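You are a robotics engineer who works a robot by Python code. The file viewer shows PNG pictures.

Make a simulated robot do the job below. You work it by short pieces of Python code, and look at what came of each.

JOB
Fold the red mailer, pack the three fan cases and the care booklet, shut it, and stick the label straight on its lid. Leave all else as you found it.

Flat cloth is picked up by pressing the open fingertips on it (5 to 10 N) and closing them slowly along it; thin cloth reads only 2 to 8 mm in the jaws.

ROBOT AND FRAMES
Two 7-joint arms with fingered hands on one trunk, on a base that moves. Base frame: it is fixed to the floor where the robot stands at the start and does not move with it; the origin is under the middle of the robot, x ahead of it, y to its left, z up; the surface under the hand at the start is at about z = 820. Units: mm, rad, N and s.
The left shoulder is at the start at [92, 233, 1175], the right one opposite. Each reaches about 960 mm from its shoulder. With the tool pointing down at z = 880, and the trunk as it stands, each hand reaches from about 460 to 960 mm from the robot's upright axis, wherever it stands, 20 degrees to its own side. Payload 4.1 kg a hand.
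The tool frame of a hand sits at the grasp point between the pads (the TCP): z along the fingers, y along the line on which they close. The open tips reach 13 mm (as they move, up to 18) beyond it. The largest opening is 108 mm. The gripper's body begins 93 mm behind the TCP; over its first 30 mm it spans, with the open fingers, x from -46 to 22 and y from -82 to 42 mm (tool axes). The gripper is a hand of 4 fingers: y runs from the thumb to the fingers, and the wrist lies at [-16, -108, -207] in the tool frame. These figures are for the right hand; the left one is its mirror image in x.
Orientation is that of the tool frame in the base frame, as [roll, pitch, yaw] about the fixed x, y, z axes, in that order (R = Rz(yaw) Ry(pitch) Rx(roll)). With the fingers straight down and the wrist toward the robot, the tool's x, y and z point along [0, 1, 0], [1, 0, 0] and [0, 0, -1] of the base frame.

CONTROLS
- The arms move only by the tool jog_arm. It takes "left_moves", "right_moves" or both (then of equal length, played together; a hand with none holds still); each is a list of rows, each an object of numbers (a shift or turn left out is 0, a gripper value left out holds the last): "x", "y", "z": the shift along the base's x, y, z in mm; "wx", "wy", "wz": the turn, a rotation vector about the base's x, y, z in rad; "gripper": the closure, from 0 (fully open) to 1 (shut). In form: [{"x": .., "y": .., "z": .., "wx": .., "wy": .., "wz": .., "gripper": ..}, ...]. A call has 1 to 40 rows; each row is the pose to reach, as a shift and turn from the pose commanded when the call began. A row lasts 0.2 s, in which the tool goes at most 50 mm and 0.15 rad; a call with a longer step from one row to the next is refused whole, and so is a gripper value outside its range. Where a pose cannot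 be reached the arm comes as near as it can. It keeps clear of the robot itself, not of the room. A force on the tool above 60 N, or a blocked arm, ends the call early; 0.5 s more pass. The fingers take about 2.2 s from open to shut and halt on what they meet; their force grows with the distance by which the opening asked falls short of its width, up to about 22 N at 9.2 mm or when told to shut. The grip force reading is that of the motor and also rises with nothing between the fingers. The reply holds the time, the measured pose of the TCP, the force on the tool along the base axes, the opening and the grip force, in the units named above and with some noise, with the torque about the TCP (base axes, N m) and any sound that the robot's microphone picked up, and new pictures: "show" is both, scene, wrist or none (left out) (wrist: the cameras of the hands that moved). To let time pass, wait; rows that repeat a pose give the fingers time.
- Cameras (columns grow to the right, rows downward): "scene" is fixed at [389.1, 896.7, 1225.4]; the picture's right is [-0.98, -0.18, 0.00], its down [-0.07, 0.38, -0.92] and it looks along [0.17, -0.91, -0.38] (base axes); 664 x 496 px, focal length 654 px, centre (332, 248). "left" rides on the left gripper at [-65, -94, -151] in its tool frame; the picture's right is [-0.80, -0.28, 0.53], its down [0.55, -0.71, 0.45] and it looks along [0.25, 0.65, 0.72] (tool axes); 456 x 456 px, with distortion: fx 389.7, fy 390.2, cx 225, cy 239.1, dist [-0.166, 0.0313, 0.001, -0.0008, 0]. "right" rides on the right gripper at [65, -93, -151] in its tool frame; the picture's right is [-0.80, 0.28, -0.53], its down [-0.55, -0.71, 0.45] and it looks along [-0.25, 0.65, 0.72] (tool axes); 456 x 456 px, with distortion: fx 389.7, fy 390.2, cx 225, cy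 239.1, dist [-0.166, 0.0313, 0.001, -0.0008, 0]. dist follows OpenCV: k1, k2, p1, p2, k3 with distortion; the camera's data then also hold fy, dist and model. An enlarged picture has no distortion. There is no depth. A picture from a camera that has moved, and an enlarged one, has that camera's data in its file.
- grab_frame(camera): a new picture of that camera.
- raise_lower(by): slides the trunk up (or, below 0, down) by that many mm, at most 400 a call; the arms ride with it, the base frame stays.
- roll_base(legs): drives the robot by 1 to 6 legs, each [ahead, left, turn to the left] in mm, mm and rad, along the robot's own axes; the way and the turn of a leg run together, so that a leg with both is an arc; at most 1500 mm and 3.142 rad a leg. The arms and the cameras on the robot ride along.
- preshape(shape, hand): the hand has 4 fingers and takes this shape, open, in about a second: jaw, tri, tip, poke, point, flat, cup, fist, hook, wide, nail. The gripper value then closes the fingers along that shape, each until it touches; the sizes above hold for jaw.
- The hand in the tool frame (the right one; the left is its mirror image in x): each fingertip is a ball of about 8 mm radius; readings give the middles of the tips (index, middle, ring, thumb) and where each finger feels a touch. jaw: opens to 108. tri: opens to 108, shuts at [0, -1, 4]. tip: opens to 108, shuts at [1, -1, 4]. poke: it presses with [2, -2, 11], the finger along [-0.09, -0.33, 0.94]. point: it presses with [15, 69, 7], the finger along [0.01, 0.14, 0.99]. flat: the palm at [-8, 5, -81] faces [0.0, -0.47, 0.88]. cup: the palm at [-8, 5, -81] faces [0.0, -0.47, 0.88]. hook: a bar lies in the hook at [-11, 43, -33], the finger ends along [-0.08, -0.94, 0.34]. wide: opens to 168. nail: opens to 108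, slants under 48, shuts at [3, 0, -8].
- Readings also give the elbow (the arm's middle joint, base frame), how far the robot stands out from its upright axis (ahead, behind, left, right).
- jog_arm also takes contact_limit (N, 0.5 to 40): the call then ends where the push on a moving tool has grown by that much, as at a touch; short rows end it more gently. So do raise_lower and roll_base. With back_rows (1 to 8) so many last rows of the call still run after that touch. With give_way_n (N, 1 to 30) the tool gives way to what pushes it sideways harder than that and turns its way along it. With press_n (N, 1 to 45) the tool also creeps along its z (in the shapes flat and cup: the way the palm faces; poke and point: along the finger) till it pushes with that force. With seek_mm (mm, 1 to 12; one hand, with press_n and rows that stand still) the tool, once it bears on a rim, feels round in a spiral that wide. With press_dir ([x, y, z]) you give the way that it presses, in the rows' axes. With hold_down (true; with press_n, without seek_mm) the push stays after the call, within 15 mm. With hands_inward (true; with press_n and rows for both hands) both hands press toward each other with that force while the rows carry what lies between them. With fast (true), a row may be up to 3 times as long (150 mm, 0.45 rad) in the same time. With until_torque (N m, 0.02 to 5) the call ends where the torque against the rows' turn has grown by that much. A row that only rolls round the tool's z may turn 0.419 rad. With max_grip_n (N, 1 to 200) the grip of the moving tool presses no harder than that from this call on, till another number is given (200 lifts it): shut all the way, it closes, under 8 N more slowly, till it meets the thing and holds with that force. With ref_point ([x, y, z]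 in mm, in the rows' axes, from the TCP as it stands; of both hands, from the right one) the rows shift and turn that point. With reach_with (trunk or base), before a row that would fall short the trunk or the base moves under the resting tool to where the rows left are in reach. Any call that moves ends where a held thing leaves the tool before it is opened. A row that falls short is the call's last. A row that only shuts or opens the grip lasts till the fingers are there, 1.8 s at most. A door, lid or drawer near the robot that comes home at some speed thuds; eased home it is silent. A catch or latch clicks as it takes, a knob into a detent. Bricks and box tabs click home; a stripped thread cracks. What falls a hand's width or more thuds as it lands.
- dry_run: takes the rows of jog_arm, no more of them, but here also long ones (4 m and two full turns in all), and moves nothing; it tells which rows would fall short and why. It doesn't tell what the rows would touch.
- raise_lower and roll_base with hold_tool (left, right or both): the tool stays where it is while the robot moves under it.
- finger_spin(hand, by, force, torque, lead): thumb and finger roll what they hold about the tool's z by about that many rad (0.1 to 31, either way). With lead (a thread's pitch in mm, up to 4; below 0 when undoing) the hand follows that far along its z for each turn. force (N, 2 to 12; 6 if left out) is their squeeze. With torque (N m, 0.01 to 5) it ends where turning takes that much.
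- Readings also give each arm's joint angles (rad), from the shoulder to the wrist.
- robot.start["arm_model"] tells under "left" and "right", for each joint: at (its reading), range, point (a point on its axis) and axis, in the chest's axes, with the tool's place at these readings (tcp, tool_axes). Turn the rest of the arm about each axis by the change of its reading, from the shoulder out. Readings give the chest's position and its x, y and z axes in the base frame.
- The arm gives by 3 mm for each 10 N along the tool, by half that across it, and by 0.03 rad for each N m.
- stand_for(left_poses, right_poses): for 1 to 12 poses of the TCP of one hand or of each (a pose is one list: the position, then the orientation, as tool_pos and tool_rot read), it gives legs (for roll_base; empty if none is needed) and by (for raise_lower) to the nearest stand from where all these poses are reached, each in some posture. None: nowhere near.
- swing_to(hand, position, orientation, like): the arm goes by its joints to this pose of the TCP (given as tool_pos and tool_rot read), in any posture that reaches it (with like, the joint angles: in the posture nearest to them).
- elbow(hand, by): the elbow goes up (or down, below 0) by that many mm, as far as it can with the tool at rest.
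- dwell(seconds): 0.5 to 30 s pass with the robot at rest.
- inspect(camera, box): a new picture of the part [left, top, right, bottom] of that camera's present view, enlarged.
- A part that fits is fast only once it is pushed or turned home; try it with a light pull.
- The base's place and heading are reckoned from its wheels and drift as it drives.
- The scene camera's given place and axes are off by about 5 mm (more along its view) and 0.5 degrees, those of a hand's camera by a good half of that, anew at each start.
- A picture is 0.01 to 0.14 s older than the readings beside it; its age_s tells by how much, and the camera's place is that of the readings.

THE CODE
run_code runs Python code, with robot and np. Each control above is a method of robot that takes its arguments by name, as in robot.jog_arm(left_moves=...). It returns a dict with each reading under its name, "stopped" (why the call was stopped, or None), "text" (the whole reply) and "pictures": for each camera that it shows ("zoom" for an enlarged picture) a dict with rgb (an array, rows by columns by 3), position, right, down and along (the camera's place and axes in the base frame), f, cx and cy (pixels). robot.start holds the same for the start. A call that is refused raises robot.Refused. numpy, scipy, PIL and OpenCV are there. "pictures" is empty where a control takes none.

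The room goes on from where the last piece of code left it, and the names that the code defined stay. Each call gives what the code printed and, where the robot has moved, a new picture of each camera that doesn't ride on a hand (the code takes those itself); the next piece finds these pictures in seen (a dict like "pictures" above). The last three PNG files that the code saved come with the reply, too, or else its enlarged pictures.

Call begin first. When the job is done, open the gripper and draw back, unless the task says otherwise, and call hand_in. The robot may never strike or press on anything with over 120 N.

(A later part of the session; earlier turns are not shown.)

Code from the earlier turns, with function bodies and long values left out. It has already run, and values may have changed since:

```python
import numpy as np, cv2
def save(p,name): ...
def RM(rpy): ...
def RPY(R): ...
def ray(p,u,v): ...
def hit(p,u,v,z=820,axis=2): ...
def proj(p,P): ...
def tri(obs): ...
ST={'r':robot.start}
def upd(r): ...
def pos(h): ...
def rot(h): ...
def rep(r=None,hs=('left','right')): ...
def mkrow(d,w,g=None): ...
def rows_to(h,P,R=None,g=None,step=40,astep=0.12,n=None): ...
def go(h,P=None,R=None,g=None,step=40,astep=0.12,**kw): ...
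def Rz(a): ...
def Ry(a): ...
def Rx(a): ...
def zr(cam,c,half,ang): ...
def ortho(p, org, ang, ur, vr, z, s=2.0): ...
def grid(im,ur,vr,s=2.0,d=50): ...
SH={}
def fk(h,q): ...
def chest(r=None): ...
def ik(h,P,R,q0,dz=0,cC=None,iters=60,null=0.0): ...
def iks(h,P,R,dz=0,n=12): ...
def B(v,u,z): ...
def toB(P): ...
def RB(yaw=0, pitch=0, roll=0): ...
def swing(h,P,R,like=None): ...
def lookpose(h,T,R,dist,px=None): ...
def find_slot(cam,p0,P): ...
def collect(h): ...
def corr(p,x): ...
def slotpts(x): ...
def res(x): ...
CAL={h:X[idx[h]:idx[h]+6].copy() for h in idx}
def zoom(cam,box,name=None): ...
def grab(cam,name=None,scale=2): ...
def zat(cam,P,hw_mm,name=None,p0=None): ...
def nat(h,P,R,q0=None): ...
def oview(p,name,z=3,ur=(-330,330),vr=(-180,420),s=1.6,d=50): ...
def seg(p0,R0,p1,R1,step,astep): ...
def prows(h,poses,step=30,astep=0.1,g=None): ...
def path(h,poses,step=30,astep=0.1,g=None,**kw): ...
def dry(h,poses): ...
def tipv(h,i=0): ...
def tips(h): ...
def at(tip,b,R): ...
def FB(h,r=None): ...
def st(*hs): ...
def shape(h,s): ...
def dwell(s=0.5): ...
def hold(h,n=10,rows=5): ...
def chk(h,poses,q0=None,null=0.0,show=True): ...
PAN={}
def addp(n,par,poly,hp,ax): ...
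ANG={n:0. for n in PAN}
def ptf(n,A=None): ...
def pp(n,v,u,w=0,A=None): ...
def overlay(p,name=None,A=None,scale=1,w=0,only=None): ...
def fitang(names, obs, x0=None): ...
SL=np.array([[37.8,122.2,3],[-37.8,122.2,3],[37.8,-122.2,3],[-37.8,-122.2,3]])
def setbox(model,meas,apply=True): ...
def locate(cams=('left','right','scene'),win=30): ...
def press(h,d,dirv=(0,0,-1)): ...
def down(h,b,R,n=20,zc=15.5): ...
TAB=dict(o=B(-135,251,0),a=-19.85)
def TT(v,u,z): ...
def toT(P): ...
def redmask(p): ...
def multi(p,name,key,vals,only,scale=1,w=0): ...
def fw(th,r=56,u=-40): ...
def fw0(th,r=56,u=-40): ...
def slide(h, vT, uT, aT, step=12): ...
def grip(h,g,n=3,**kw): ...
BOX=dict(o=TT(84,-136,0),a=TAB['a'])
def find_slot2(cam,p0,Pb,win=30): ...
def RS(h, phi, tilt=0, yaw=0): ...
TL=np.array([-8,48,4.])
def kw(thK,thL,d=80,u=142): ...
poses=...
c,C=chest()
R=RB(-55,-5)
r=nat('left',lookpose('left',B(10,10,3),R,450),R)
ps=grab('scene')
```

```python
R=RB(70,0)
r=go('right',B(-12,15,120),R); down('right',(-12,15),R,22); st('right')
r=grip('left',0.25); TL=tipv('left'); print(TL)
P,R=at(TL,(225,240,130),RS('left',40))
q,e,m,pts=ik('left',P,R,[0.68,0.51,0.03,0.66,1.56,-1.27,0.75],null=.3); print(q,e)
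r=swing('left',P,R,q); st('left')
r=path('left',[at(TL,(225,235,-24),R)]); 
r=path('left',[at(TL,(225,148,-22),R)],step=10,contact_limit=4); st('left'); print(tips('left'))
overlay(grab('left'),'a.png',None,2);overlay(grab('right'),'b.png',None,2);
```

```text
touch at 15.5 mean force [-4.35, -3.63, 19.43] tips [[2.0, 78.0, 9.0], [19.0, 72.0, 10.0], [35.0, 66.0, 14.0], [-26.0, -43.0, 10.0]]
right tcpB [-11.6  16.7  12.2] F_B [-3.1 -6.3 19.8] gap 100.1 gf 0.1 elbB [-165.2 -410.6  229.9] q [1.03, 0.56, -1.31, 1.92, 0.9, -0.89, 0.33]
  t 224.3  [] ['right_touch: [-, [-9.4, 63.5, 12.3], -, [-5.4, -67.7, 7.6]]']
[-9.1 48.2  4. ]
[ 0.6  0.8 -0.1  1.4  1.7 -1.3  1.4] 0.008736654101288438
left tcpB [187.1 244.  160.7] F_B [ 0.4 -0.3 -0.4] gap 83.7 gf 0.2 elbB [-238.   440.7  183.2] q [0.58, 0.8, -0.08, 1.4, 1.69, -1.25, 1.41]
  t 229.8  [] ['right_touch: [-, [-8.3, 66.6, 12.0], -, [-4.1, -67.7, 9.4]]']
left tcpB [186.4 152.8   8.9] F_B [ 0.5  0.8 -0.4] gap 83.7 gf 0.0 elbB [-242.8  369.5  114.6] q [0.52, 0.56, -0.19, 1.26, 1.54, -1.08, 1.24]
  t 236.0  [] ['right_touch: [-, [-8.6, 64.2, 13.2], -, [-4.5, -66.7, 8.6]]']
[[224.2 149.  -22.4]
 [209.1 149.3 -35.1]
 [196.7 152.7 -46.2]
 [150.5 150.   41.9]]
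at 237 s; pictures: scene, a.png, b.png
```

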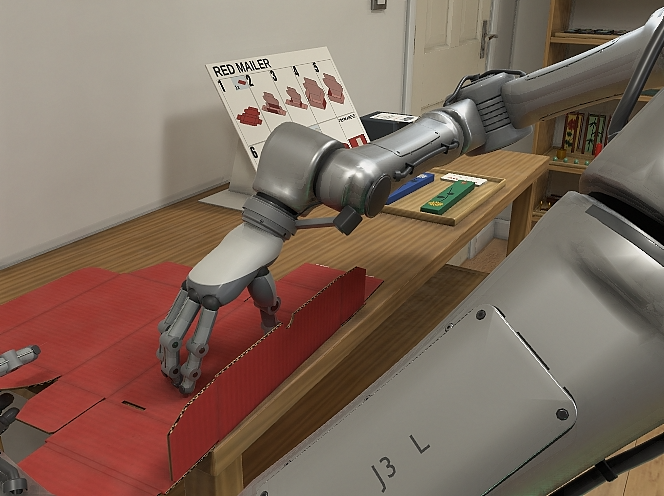

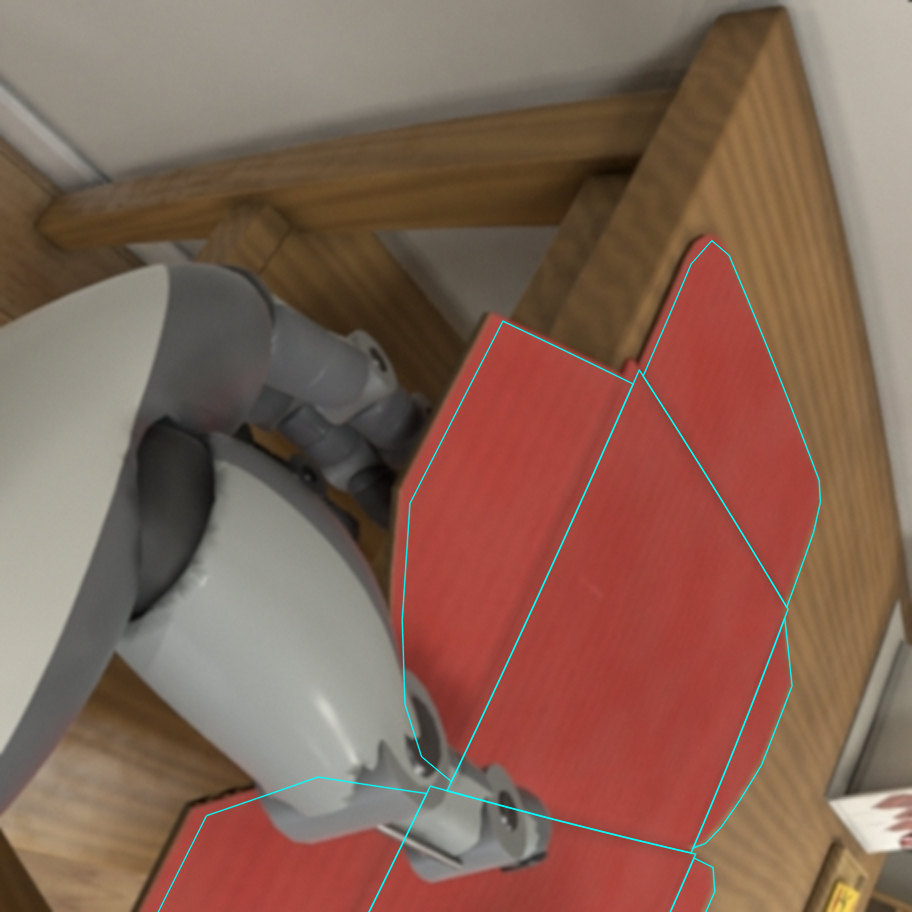

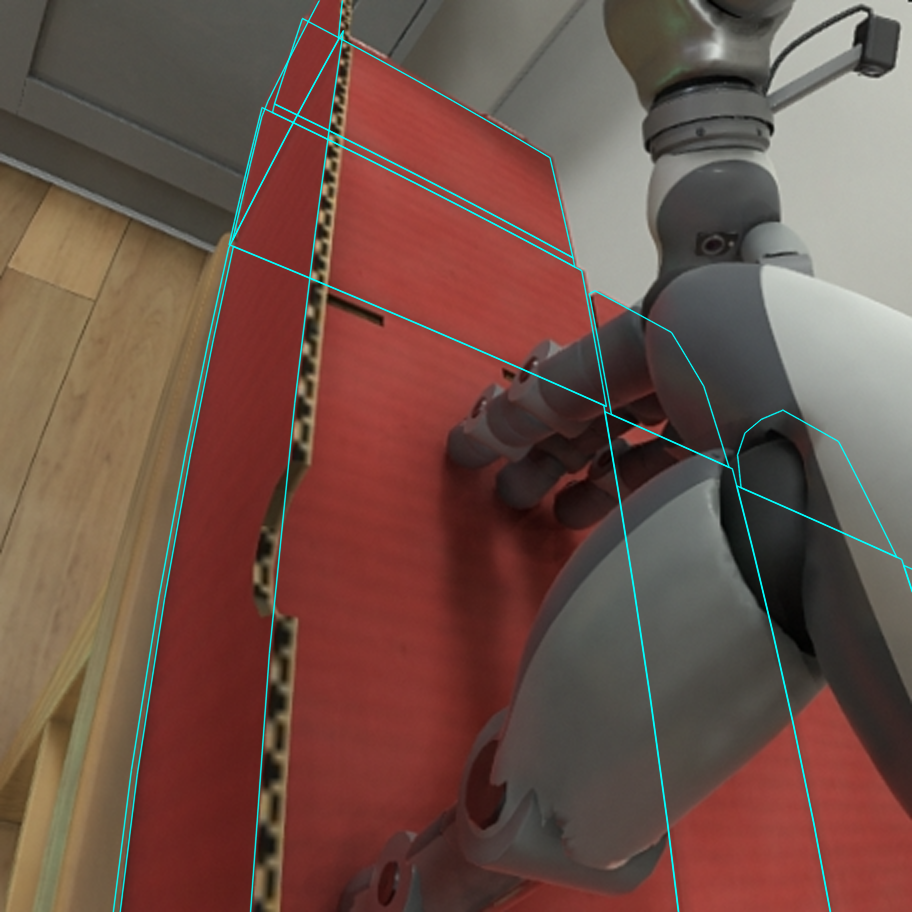

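```python
def kpose(K,u=None):
    L=min(14,K*0.7); u=u or 148-min(K,40)*0.3; phi=40+K*0.6
    return at(TL,kw(K,L,75,u),RS('left',phi))
r=path('left',[kpose(k) for k in (0,5,10,20,30,40)],step=12); st('left','right'); print(tips('left')[0])
overlay(grab('scene'),'a.png',{'K':40,'lid':14},1)
if not r['stopped'] and np.linalg.norm(FB('left'))<6:
    r=path('left',[kpose(k) for k in (50,60,70,80)],step=12); st('left','right'); print(tips('left')[0])
overlay(grab('scene'),'b.png',{'K':80,'lid':14},1);overlay(grab('left'),'c.png',{'K':80,'lid':14},2);
```

```text
left tcpB [132.9 138.7 119.7] F_B [ 2.4  0.5 -2.4] gap 83.6 gf 0.0 elbB [-308.   393.5   82.4] q [0.33, 0.59, -0.08, 1.75, 1.46, -0.92, 1.19]
right tcpB [-10.5  19.1  14. ] F_B [-0.2 -2.  19.1] gap 99.5 gf 0.0 elbB [-161.3 -413.9  233.5] q [1.04, 0.56, -1.31, 1.92, 0.91, -0.89, 0.33]
  t 242.5  [] ['left_touch: [[-10.6, 42.3, 5.1], -, -, -]', 'right_touch: [-, [-8.9, 63.6, 12.2], -, [-3.7, -66.1, 9.0]]']
[180.  134.  106.7]
left tcpB [ 42.5 139.1 143.5] F_B [2.  0.3 0.3] gap 82.8 gf 0.1 elbB [-398.3  391.2   49.6] q [0.09, 0.52, 0.04, 2.02, 1.58, -0.78, 0.76]
right tcpB [-10.6  18.8  14.1] F_B [ 0.1 -2.  18.7] gap 99.7 gf 0.0 elbB [-161.3 -413.9  233.5] q [1.04, 0.56, -1.31, 1.92, 0.91, -0.89, 0.33]
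  t 246.0  [] ['left_touch: [[-8.4, 41.7, 5.0], [9.9, 41.8, 5.1], -, -]', 'right_touch: [-, [-9.7, 63.5, 11.6], -, [-4.2, -66.0, 8.4]]']
[ 90.8 135.2 151.3]
at 247 s; pictures: scene, a.png, b.png, c.png
```

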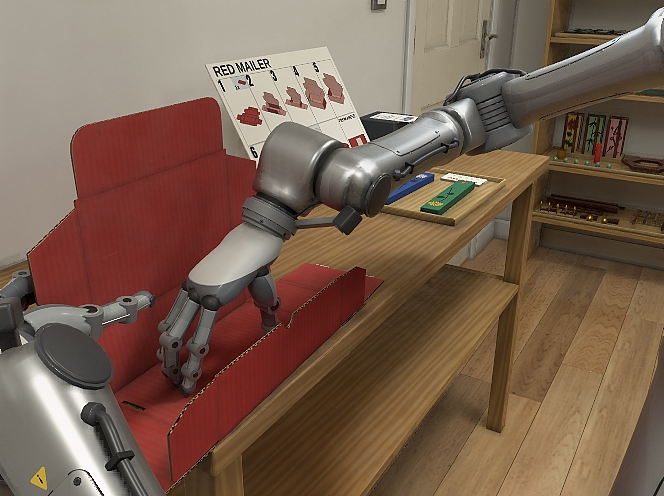

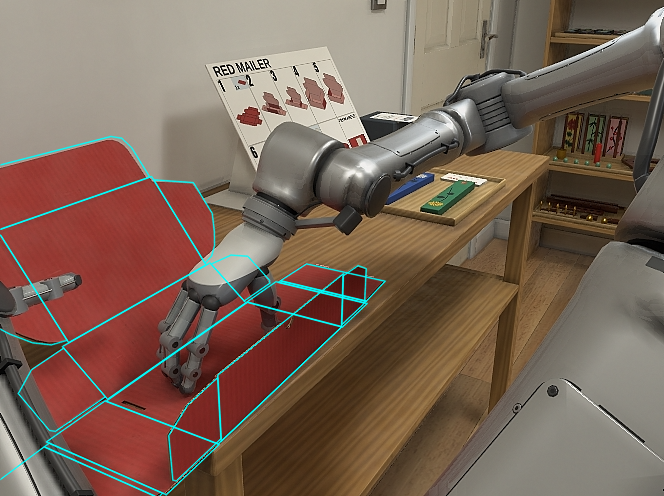

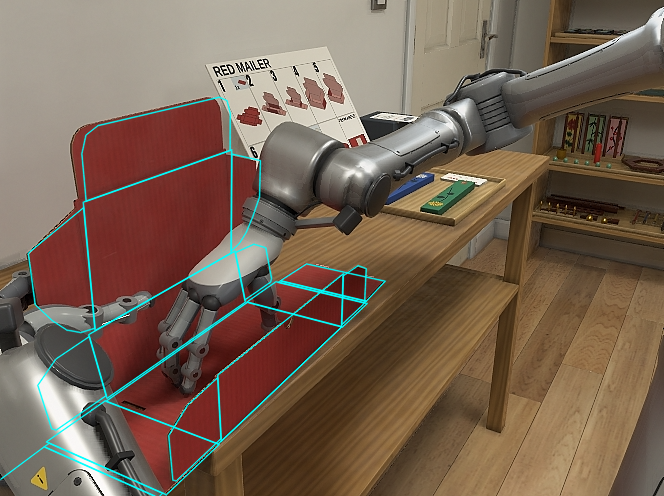

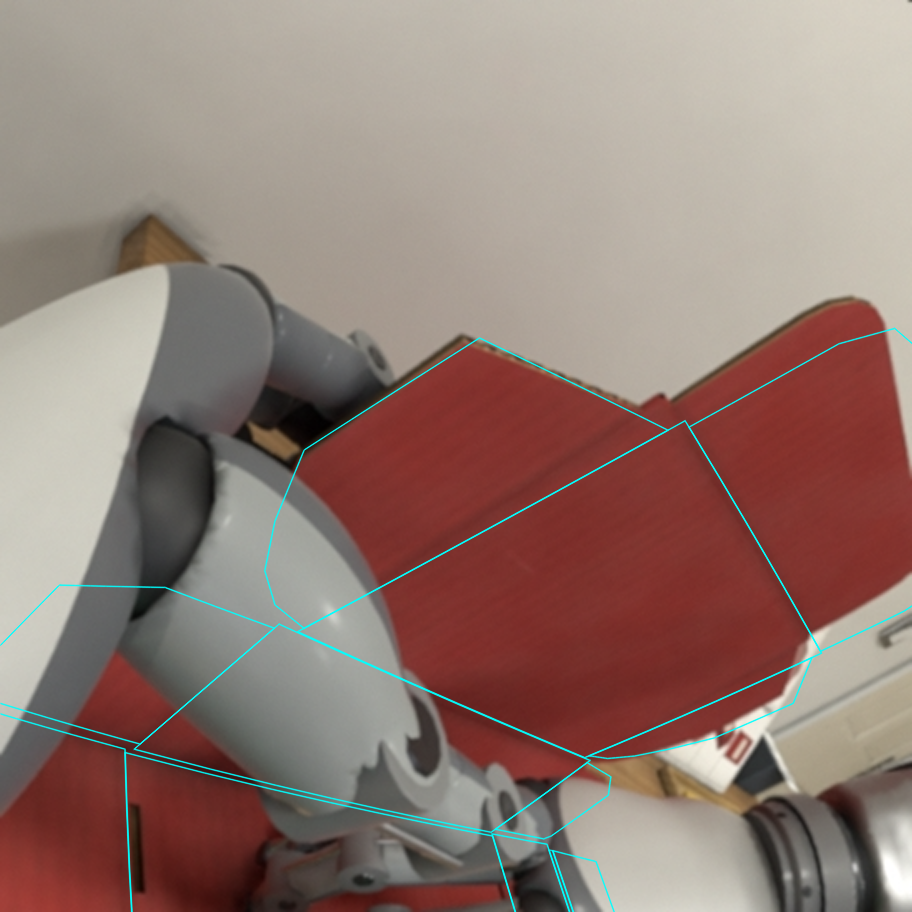

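```python
r=path('left',[kpose(k) for k in (70,60,50,40,34)],step=15); st('left')
r=go('right',pos('right')+[0,0,25],step=10); r=go('right',B(-12,-20,130),step=30)
R=RB(5,0); r=go('right',B(0,-228,130),R); r=grip('right',0.12); st('right')
overlay(grab('scene'),'a.png',{'K':47,'lid':-2},1)
locate(('right','scene'))
```

```text
left tcpB [144.3 144.9 109.1] F_B [-0.4  0.7 -0.4] gap 83.2 gf 0.0 elbB [-296.9  397.9   94.5] q [0.36, 0.6, -0.1, 1.68, 1.5, -0.94, 1.19]
  t 251.4  [] ['right_touch: [-, [-8.9, 63.6, 13.1], -, [-4.0, -65.5, 8.8]]']
right tcpB [  -1.2 -227.2  128.8] F_B [-0.2  0.1  0.2] gap 97.1 gf 0.0 elbB [-246.7 -563.1  290.9] q [0.93, 1.03, -1.07, 2.36, 0.66, -1.46, 1.34]
  t 258.3  [] []
   scene 0 [ 38.5 122.6   3. ]
   scene 2 [  38.4 -121.7    3. ]
shift [0.7 0.5] rot -0.03 res 0.1 n 2
BOX [617.9 287.9 821. ] -17.04
at 258 s; pictures: scene, a.png
```

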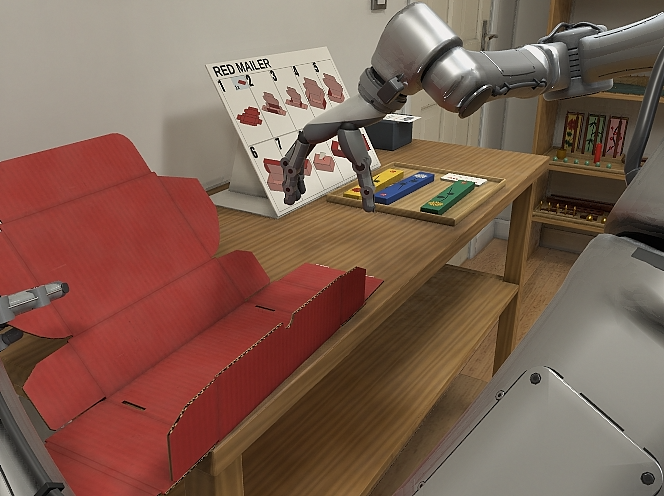

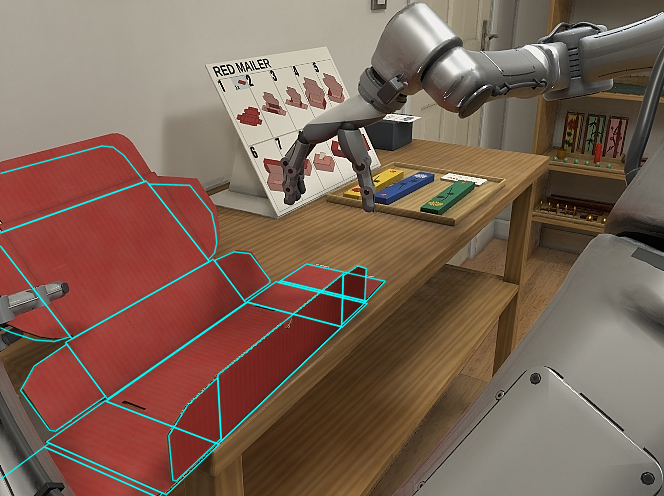

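```python
ANG['K']=48;ANG['lid']=3
r=grip('right',0.2); down('right',(0,-230),RB(5,0),30); st('right')
TM=tipv('left',1); print(TM)
def kpose2(K,L=None,u=131):
    L=min(12,3+(K-48)*0.35) if L is None else L; psi=K+L; phi=min(95,max(60,psi))
    return at(TM,pp('lid',145.2+78,u,-9.5-18.5*abs(np.sin(np.radians(psi-phi))),{'K':K,'lid':L}),RS('left',phi))
chk('left',[kpose2(k) for k in (45,70,100,135)])
r=path('left',[kpose2(k) for k in (42,50,60,70,80,90,100)],step=12); st('left','right'); print(tips('left'))
overlay(grab('scene'),'a.png',{'K':100,'lid':12},1);overlay(grab('right'),'b.png',{'K':100,'lid':12},2);
```

```text
touch at 14.9 mean force [-4.71, -3.02, 26.83] tips [[53.0, -216.0, 10.0], [52.0, -235.0, 11.0], [56.0, -251.0, 14.0], [-48.0, -239.0, 10.0]]
right tcpB [   2.3 -228.5   13.7] F_B [-3.3 -3.7 27.6] gap 86.1 gf 0.0 elbB [-274.2 -549.7  223.8] q [0.74, 0.93, -1.18, 2.18, 0.37, -1.3, 1.32]
  t 265.5  [] ['right_touch: [-, [-11.0, 49.5, 13.0], -, [-3.2, -57.4, 11.2]]']
[10.2 48.   4.3]
  [0.41, 0.61, -0.12, 1.69, 1.46, -0.95, 1.27] err 0.0 m 0.83 elb [-283.1  396.2  106. ] wr [ 49.6 342.2 174.5]
  [0.2, 0.59, -0.03, 1.97, 1.49, -0.79, 1.01] err 0.0 m 0.54 elb [-359.9  406.    73.3] wr [-34.9 342.2 166.5]
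  [-0.01, 0.54, 0.04, 2.13, 1.64, -0.72, 0.65] err 0.0 m 0.38 elb [-438.9  399.6   50.5] wr [-110.3  342.2  134.2]
  [-0.22, 0.5, 0.07, 2.25, 1.72, -0.72, 0.51] err 0.4 m 0.27 elb [-523.3  391.8   46.4] wr [-187.1  342.1   99.3]
left tcpB [ -3.9 136.2 160.5] F_B [ 1.5  0.  -0.6] gap 83.8 gf 0.0 elbB [-438.7  394.7   44.8] q [-0.02, 0.52, 0.06, 2.15, 1.62, -0.74, 0.66]
right tcpB [   3.5 -228.9   13.9] F_B [-0.2 -3.5 26.8] gap 87.7 gf 1.2 elbB [-276.1 -552.4  220.3] q [0.74, 0.94, -1.18, 2.18, 0.38, -1.29, 1.31]
  t 270.0  [] ['left_touch: [-, [10.1, 42.5, 4.0], [29.6, 43.0, 0.7], -]', 'right_touch: [[13.7, 53.7, 11.3], [-10.8, 52.9, 12.3], -, [-2.6, -58.5, 11.0]]']
[[ 42.2 131.7 173.6]
 [ 44.3 133.1 155.7]
 [ 47.6 136.5 137.8]
 [-51.5 133.5 149.8]]
at 270 s; pictures: scene, a.png, b.png
```

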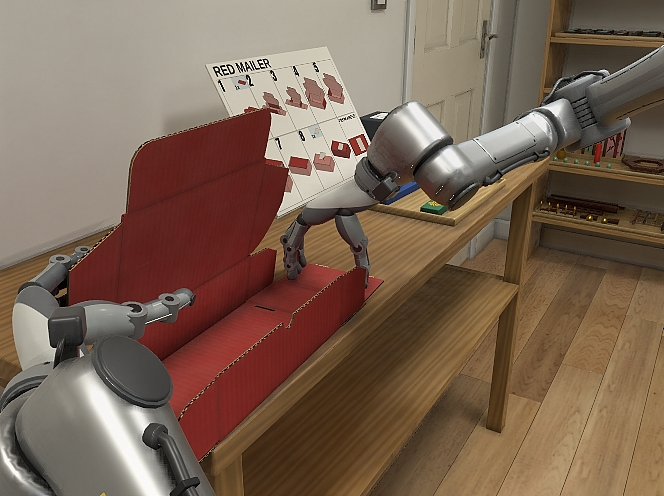

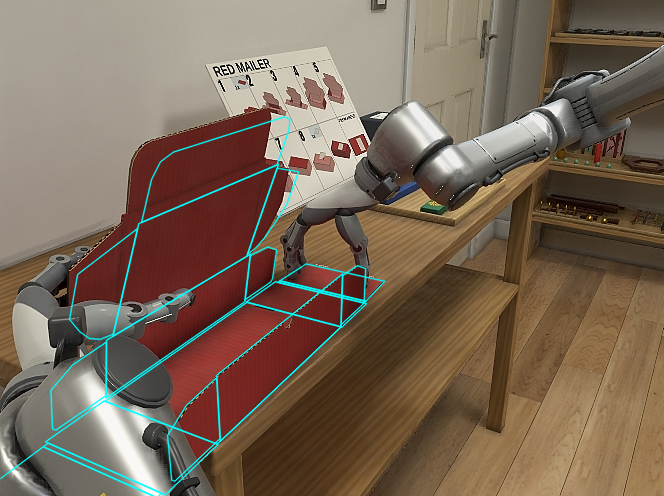

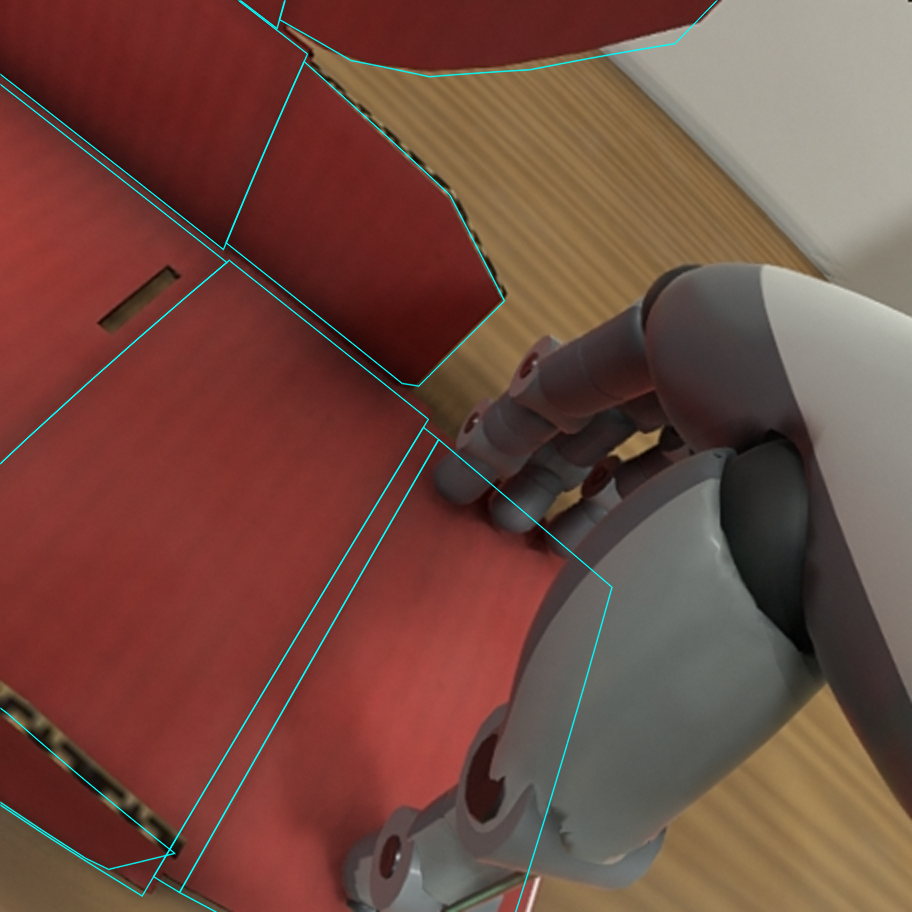

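```python
r=path('left',[kpose2(k,10) for k in (108,116,124,130,133,133,133)],step=12); st('left','right'); print(tips('left'))
p1=grab('right'); multi(p1,'a.png','K',[125,135],['eKR'],2,1.5)
overlay(grab('scene'),'b.png',{'K':133,'lid':10},1)
r=path('left',[kpose2(k,l) for k,l in ((122,8),(110,5),(98,2),(86,0),(76,0))],step=14); dwell(1); st('left')
p1=grab('right'); multi(p1,'c.png','K',[80,90],['eKR'],2,1.5)
```

```text
left tcpB [-75.6 135.5 128.9] F_B [1.9 0.2 0.8] gap 83.0 gf 0.0 elbB [-515.4  388.    43.6] q [-0.21, 0.49, 0.09, 2.25, 1.72, -0.75, 0.51]
right tcpB [   3.6 -228.8   13.9] F_B [ 1.3 -2.4 25. ] gap 87.8 gf 3.3 elbB [-276.1 -552.4  220.3] q [0.74, 0.94, -1.18, 2.18, 0.38, -1.29, 1.31]
  t 272.7  [] ['left_touch: [-, -, [31.7, 43.8, 1.0], -]', 'right_touch: [[12.9, 54.2, 12.1], [-11.3, 52.4, 11.9], -, [-2.7, -58.8, 11.2]]']
[[ -29.2  131.9  142.1]
 [ -27.1  131.6  123.5]
 [ -23.9  135.   105.5]
 [-123.1  133.3  117.8]]
left tcpB [ 75.5 135.2 167.4] F_B [-0.6  0.2  0.5] gap 83.1 gf 0.1 elbB [-354.5  408.    73.8] q [0.2, 0.62, -0.04, 2.0, 1.43, -0.82, 1.15]
  t 277.2  [] ['right_touch: [[13.6, 54.5, 12.4], [-11.2, 51.7, 11.9], -, [-3.5, -59.6, 10.5]]']
at 277 s; pictures: scene, a.png, b.png, c.png
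```

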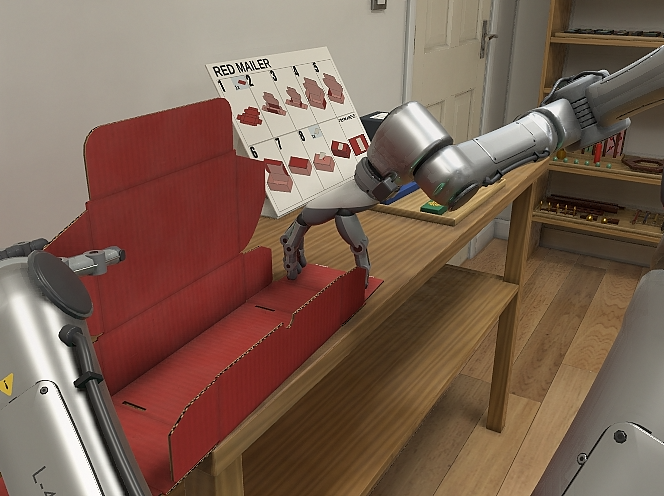

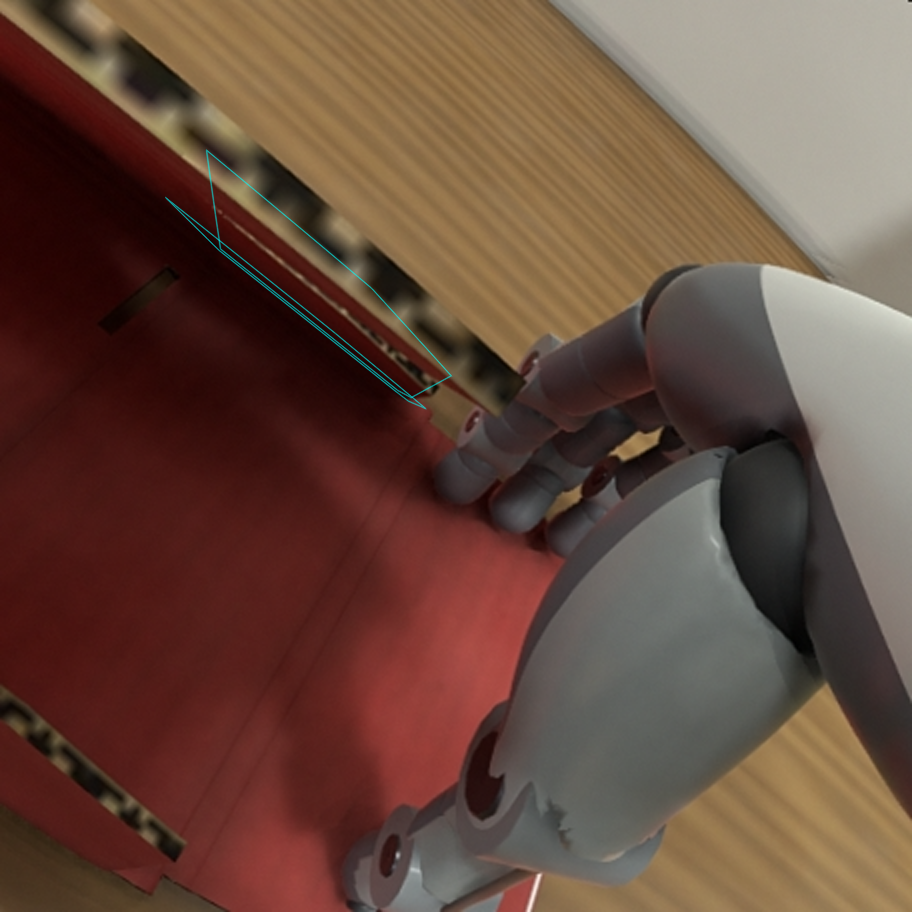

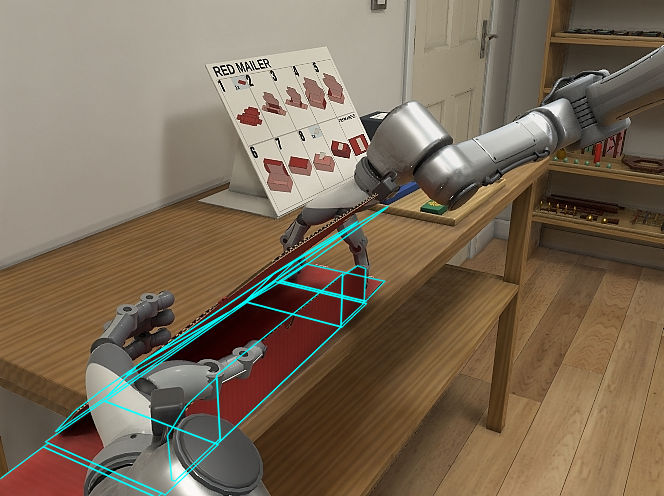

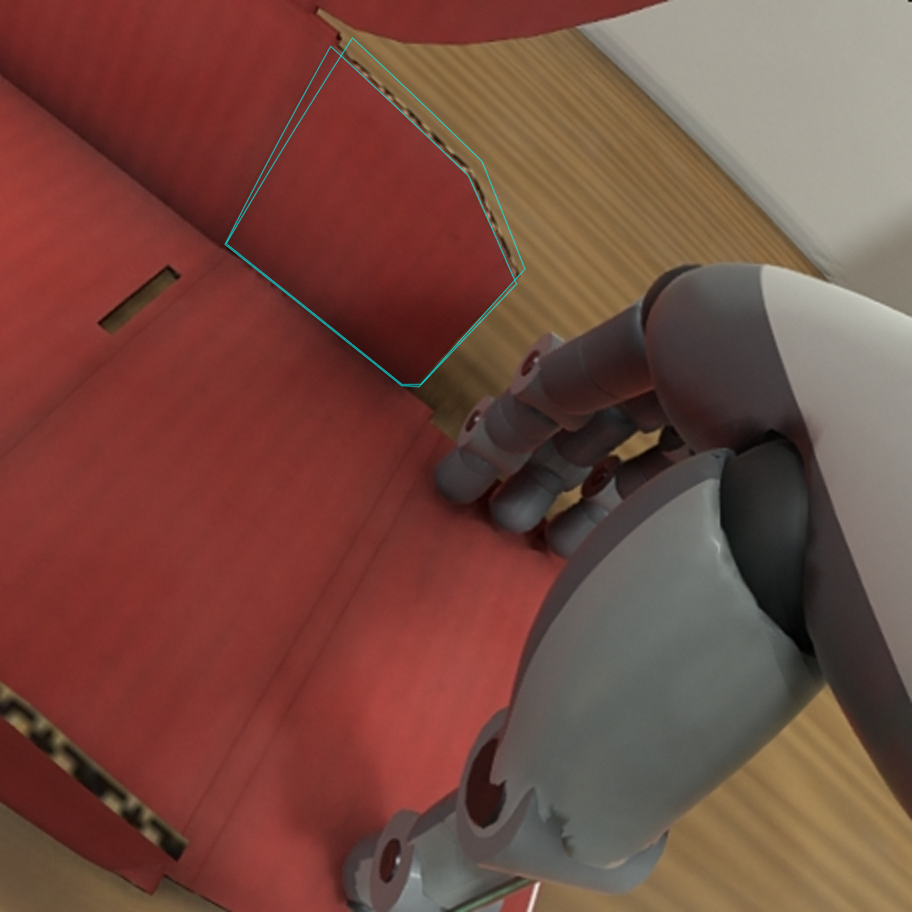

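```python
ANG['K']=88;ANG['lid']=1
r=path('left',[(pos('left')+Rz(BOX['a'])@[0,90,0],rot('left'))]); st('left')
P0=np.array([500.2,330,960.8]);R0=RM([3.137,-0.006,1.661])
def tp(s,u,v,x):
    p=corr(SH[s],CAL['scene']); o,d=ray(p,u,v); o=R0.T@(o-P0); d=R0.T@d; return (o+d*(x-o[0])/d[0]).round(0).tolist()
for s,lst in dict(jaw=[('mcp',197,328,30),('pip',145,400,39),('dip',138,447,37),('tip',148,470,28.6),('tbase',322,305,8),('t1',337,375,20),('t2',351,434,18),('ttip',362,468,8),('flange',385,205,16),('palmback',290,240,16),('palmheel',385,270,30),('palmunder',290,305,40)],
                  point=[('ipip',161,376,-3),('idip',147,415,-6),('itip',147,437,-15),('rpip',208,419,38),('rdip',263,416,36),('rtip',272,377,27),('t1',300,368,10)],
                  wide=[('pip',116,366,39),('dip',89,405,37),('tip',86,427,28),('t1',338,374,20),('t2',373,427,18),('ttip',412,447,10)]).items():
    for n,u,v,x in lst: print(s,n,tp(s,u,v,x))
```

```text
left tcpB [ 76.6 226.5 168. ] F_B [-0.3  0.3  0. ] gap 83.1 gf 0.0 elbB [-368.   447.4  101.9] q [0.17, 0.72, 0.12, 1.87, 1.72, -0.92, 0.94]
  t 278.3  [] ['right_touch: [[13.2, 54.1, 12.1], [-10.4, 52.0, 12.4], -, [-2.7, -58.6, 11.2]]']
jaw mcp [30.0, 34.0, -85.0]
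jaw pip [39.0, 62.0, -46.0]
jaw dip [37.0, 67.0, -16.0]
jaw tip [29.0, 64.0, 2.0]
jaw tbase [8.0, -33.0, -95.0]
jaw t1 [20.0, -43.0, -58.0]
jaw t2 [18.0, -52.0, -22.0]
jaw ttip [8.0, -59.0, 3.0]
jaw flange [16.0, -64.0, -152.0]
jaw palmback [16.0, -15.0, -132.0]
jaw palmheel [30.0, -66.0, -121.0]
jaw palmunder [40.0, -17.0, -103.0]
point ipip [-3.0, 61.0, -45.0]
point idip [-6.0, 71.0, -18.0]
point itip [-15.0, 73.0, 0.0]
point rpip [38.0, 27.0, -36.0]
point rdip [36.0, -3.0, -38.0]
point rtip [27.0, -7.0, -58.0]
point t1 [10.0, -21.0, -58.0]
wide pip [39.0, 77.0, -65.0]
wide dip [37.0, 94.0, -40.0]
wide tip [28.0, 99.0, -23.0]
wide t1 [20.0, -43.0, -59.0]
wide t2 [18.0, -64.0, -27.0]
wide ttip [10.0, -87.0, -13.0]
at 278 s; pictures: scene
```

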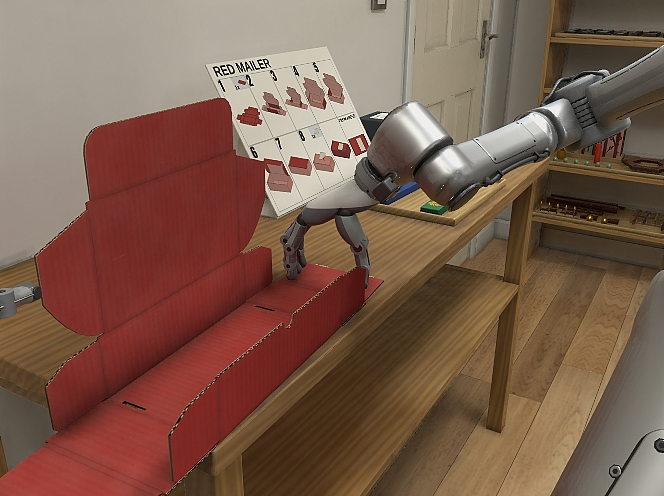

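```python
def handsph(h,shp,gap=108):
    out=[]
    def chain(nm,pts,rs):
        for i in range(len(pts)-1):
            a,b=np.array(pts[i],float),np.array(pts[i+1],float); n=max(2,int(np.linalg.norm(b-a)/7))
            for k in range(n+1): out.append((nm+str(i),a+(b-a)*k/n,rs[i]+(rs[i+1]-rs[i])*k/n))
    M={'i':(-12,33,-88),'m':(9,37,-90),'r':(30,33,-85)}; X={'i':-9,'m':10,'r':28.5}; Z={'i':3.5,'m':4,'r':.4}
    k=np.clip(gap/108,0,1); yt=8+gap/2
    for f in 'imr':
        x=X[f]
        if shp=='jaw' or (shp in('tip',) and f=='i'):
            if shp=='tip': x=-2
            P=[M[f],(x,42+19*k,-40-6*k),(x,22+44*k,-11-6*k),(x,yt,Z[f])]
        elif shp=='wide': P=[M[f],(x,75,-65),(x,90,-39),(x,92,-20)]
        elif shp=='point' and f=='i': P=[M[f],(-14,58,-46),(-15,67,-19),(-15,68,0.5)]
        elif shp=='poke' and f=='i': P=[M[f],(-7,36,-40),(-4,17,-12),(-2,3,4)]
        else: P=[M[f],(x,29,-36),(x,-1,-37),(x,-7,-57)]
        chain(f,P,[13,11.5,10.5,8])
    if shp in('jaw','tip'): P=[(8,-33,-98),(3+5*k,-36-7*k,-57),(2+6*k,-24-28*k,-21),(8*k,-yt-1,2.5)]
    elif shp=='wide': P=[(8,-33,-98),(8,-43,-59),(9,-64,-27),(10,-86,-14)]
    elif shp=='point': P=[(8,-33,-98),(0,-21,-58),(-6,14,-40),(-11,37,-30)]
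    else: P=[(8,-33,-98),(0,-42,-58),(-4,-20,-32),(-7,-1,-43)]
    chain('t',P,[20,13,11,8])
    for x in (-6,14,32): chain('palm',[(x,25,-96),(x,-50,-126)],[14,20])
    chain('wrist',[(16,-64,-152),(16,-86,-180),(16,-108,-207)],[37,46,62])
    chain('cam',[(-10,-75,-160),(-65,-94,-151)],[10,23])
    nm=[o[0] for o in out];C=np.array([o[1] for o in out]);rs=np.array([o[2] for o in out])
    if h=='right': C=C*[-1,1,1]
    return nm,C,rs
def dpoly(Q,poly):
    P=poly[:,:2]; q=Q[:,:2]; d=np.full(len(q),1e9); ins=np.zeros(len(q),bool)
    for i in range(len(P)):
        a,b=P[i],P[(i+1)%len(P)]; t=np.clip((q-a)@(b-a)/((b-a)@(b-a)),0,1); d=np.minimum(d,np.linalg.norm(q-a-t[:,None]*(b-a),axis=1))
        if a[1]!=b[1]: ins^=((a[1]>q[:,1])!=(b[1]>q[:,1]))&(q[:,0]<(b[0]-a[0])*(q[:,1]-a[1])/(b[1]-a[1])+a[0])
    d[ins]=0
    return np.hypot(d,np.maximum(np.abs(Q[:,2])-1.5,0))
def clear(h,shp,P,R,A=None,gap=108,thr=6,other=None):
    nm,C,rs=handsph(h,shp,gap); W=np.array(P)+C@R.T; Q=(W-BOX['o'])@Rz(BOX['a']); res=[]
    for n in PAN:
        R_,t=ptf(n,A); d=dpoly((Q-t)@R_,PAN[n]['poly'])-rs
        seen_=set()
        for i in np.argsort(d):
            if d[i]>thr or len(seen_)>=3: break
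            if nm[i] not in seen_: seen_.add(nm[i]); res.append(f'{n}:{nm[i]}={d[i]:.0f}')
    Qt=(W-TAB['o'])@Rz(TAB['a']); e=np.maximum(np.maximum(np.array([0,-1260,-35])-Qt,Qt-np.array([530,0,0])),0); d=np.linalg.norm(e,axis=1)-rs; i=d.argmin()
    if d[i]<thr+4: res.append(f'TABLE:{nm[i]}={d[i]:.0f}')
    if other:
        h2,s2,P2,R2,g2=other; n2,C2,r2=handsph(h2,s2,g2); W2=np.array(P2)+C2@R2.T
        D=np.linalg.norm(W[:,None]-W2[None],axis=2)-rs[:,None]-r2[None]; i,j=np.unravel_index(D.argmin(),D.shape)
        if D[i,j]<25: res.append(f'HAND:{nm[i]}/{n2[j]}={D[i,j]:.0f}')
    return ' '.join(res)
TP={'left':np.array([-15,68,.5]),'right':np.array([14.5,67,1.])}
def earpose(h,w,al,r=47,z=38,pit=30):
    s=1 if h=='left' else -1; f=1 if w=='K' else -1; a=np.radians(al)
    b=np.array([f*(71.7-r*np.sin(a)+11*np.cos(a)),s*(125.5+r*np.cos(a)+11*np.sin(a)),z])
    yaw=np.interp(al,[0,60,135],[-98,-92,-68] if w=='K' else [-55,-70,-85])
    return at(TP[h],b,RB(s*yaw,pit))
for w in 'FK':
    for al in (-15,0,30,60,90,115,135):
        A={'e'+w+'L':max(al,0)}; 
        if w=='K': A['eFL']=90
        print(w,al,clear('left','point',*earpose('left',w,al),A))
q=chk('left',[earpose('left','F',a) for a in (-15,60,135)]+[earpose('left','K',a) for a in (-15,60,135)],[0.8,0.6,-0.8,1.4,1.5,-1,-0.8],null=.3)
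```

```text
F -15 
F 0 eFL:i2=-1 eFL:i1=3
F 30 eFL:i2=-1 eFL:i1=6
F 60 eFL:i2=-0
F 90 eFL:i2=-0
F 115 eFL:i2=0
F 135 eFL:i2=0 eFL:i1=5
K -15 
K 0 eKL:i2=-3 eKL:i1=-3
K 30 eKL:i2=-1 eKL:i1=2
K 60 eKL:i2=-1 eKL:i1=6
K 90 eKL:i2=-0
K 115 eKL:i2=1
K 135 eKL:i2=1
  [-0.21, 1.32, -0.43, 2.31, 1.55, -0.17, -0.63] err 0.0 m 0.2 elb [-476.4  573.5  267.3] wr [-215.9  396.   129.5]
  [0.03, 0.99, -0.2, 1.99, 1.89, -0.85, -1.02] err 0.0 m 0.52 elb [-418.7  519.7  164.6] wr [-94.9 410.1 129.5]
  [0.24, 0.84, -0.26, 1.84, 1.89, -1.13, -1.1] err 0.0 m 0.67 elb [-346.   472.8  133.7] wr [-22.  358.2 129.5]
  [0.82, 0.71, -0.42, 0.82, 2.05, -1.64, -1.62] err 0.0 m 0.37 elb [-170.1  386.5  214.7] wr [161.  417.6 129.5]
  [0.51, 0.83, -0.31, 1.37, 2.05, -1.41, -1.37] err 0.0 m 0.6 elb [-262.5  450.9  168.7] wr [ 76.6 413.7 129.5]
  [0.22, 0.86, -0.32, 1.91, 1.68, -0.82, -0.85] err 0.0 m 0.6 elb [-355.5  477.9  134.7] wr [-36.4 349.4 129.5]
at 278 s; pictures: none, as the robot has not moved
```

```python
def earpose(h,w,al,r=47,z=38,pit=30):
    s=1 if h=='left' else -1; f=1 if w=='K' else -1; a=np.radians(al)
    b=np.array([f*(71.7-r*np.sin(a)+10.5*np.cos(a)),s*(125.5+r*np.cos(a)+10.5*np.sin(a)),z])
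    yaw=np.interp(al,[0,60,135],[-98,-92,-68] if w=='K' else [-68,-75,-85])
    return at(TP[h],b,RB(s*yaw,pit))
r=shape('left','point')
P,R=at(TP['left'],(-100,240,110),RB(-68,30))
q,e,m,pts=ik('left',P,R,[0.03,0.99,-0.2,1.99,1.89,-0.85,-1.02],null=.3)
r=path('left',[(B(0,290,150),RB(-80,30)),(P,R)],astep=.12); st('left')
r=path('left',[earpose('left','F',-18)],step=20); print(tips('left')[0]); st('left')
r=path('left',[earpose('left','F',a) for a in (0,15,30,45,60,75,90)],step=8); st('left');print(tips('left')[0])
overlay(grab('right'),'a.png',{'eFL':90},2)
r=path('left',[earpose('left','F',a) for a in (105,120,130,140,140,140)],step=8); st('left');print(tips('left')[0])
overlay(grab('left'),'b.png',{'eFL':135},2)
r=path('left',[earpose('left','F',a) for a in (120,100,80)]+[at(TP['left'],(-20,230,50),RB(-80,30))],step=12); st('left')
overlay(grab('left'),'c.png',{'eFL':90},2);
```

```text
left tcpB [-107.3  301.1   78.5] F_B [-0.7  0.4  0.1] gap 103.5 gf 0.2 elbB [-485.   445.9   79.6] q [-0.14, 0.65, 0.47, 2.14, 1.81, -1.46, -0.86]
  t 284.8  [] ['right_touch: [[13.4, 52.9, 12.0], [-11.4, 51.9, 12.0], -, [-3.2, -59.0, 11.5]]']
[-97.5 166.1  36.9]
left tcpB [-105.   225.3    3.5] F_B [-0.1  0.1  0.6] gap 103.5 gf 0.2 elbB [-498.9  392.9   45.8] q [-0.16, 0.5, 0.26, 2.17, 1.58, -1.38, -0.92]
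  t 286.5  [] ['right_touch: [[12.9, 53.8, 12.0], [-11.1, 51.6, 12.3], -, [-2.6, -59.6, 10.9]]']
left tcpB [-21.4 196.3   4.7] F_B [0.2 0.2 1.2] gap 0.0 gf 0.0 elbB [-382.3  396.5   59.2] q [0.13, 0.54, 0.13, 1.89, 1.63, -1.45, -1.01]
  t 290.0  [] ['left_touch: [[-20.2, 74.5, 6.1], -, -, -]', 'right_touch: [[13.6, 53.4, 11.9], [-11.5, 51.8, 12.1], -, [-2.9, -59.3, 11.5]]']
[-23.7 135.5  38.7]
left tcpB [-24.7 155.6   3.8] F_B [-0.1  1.6 -0.3] gap 103.6 gf 0.0 elbB [-359.   379.8   56.3] q [0.18, 0.51, 0.06, 1.87, 1.63, -1.5, -1.02]
  t 292.5  [] ['left_touch: [[-20.3, 74.2, 6.1], -, -, -]', 'right_touch: [[13.7, 54.0, 11.9], [-10.8, 51.9, 11.8], -, [-3.0, -58.8, 11.5]]']
[-34.9  95.6  37.8]
left tcpB [-14.6 293.3  16.2] F_B [0.3 0.4 0.3] gap 103.6 gf 0.1 elbB [-368.7  437.4   92. ] q [0.17, 0.66, 0.24, 1.69, 1.79, -1.59, -1.14]
  t 295.7  [] ['right_touch: [[12.4, 53.2, 11.8], [-11.2, 51.5, 11.5], -, [-3.0, -57.4, 11.4]]']
at 296 s; pictures: scene, a.png, b.png, c.png
```

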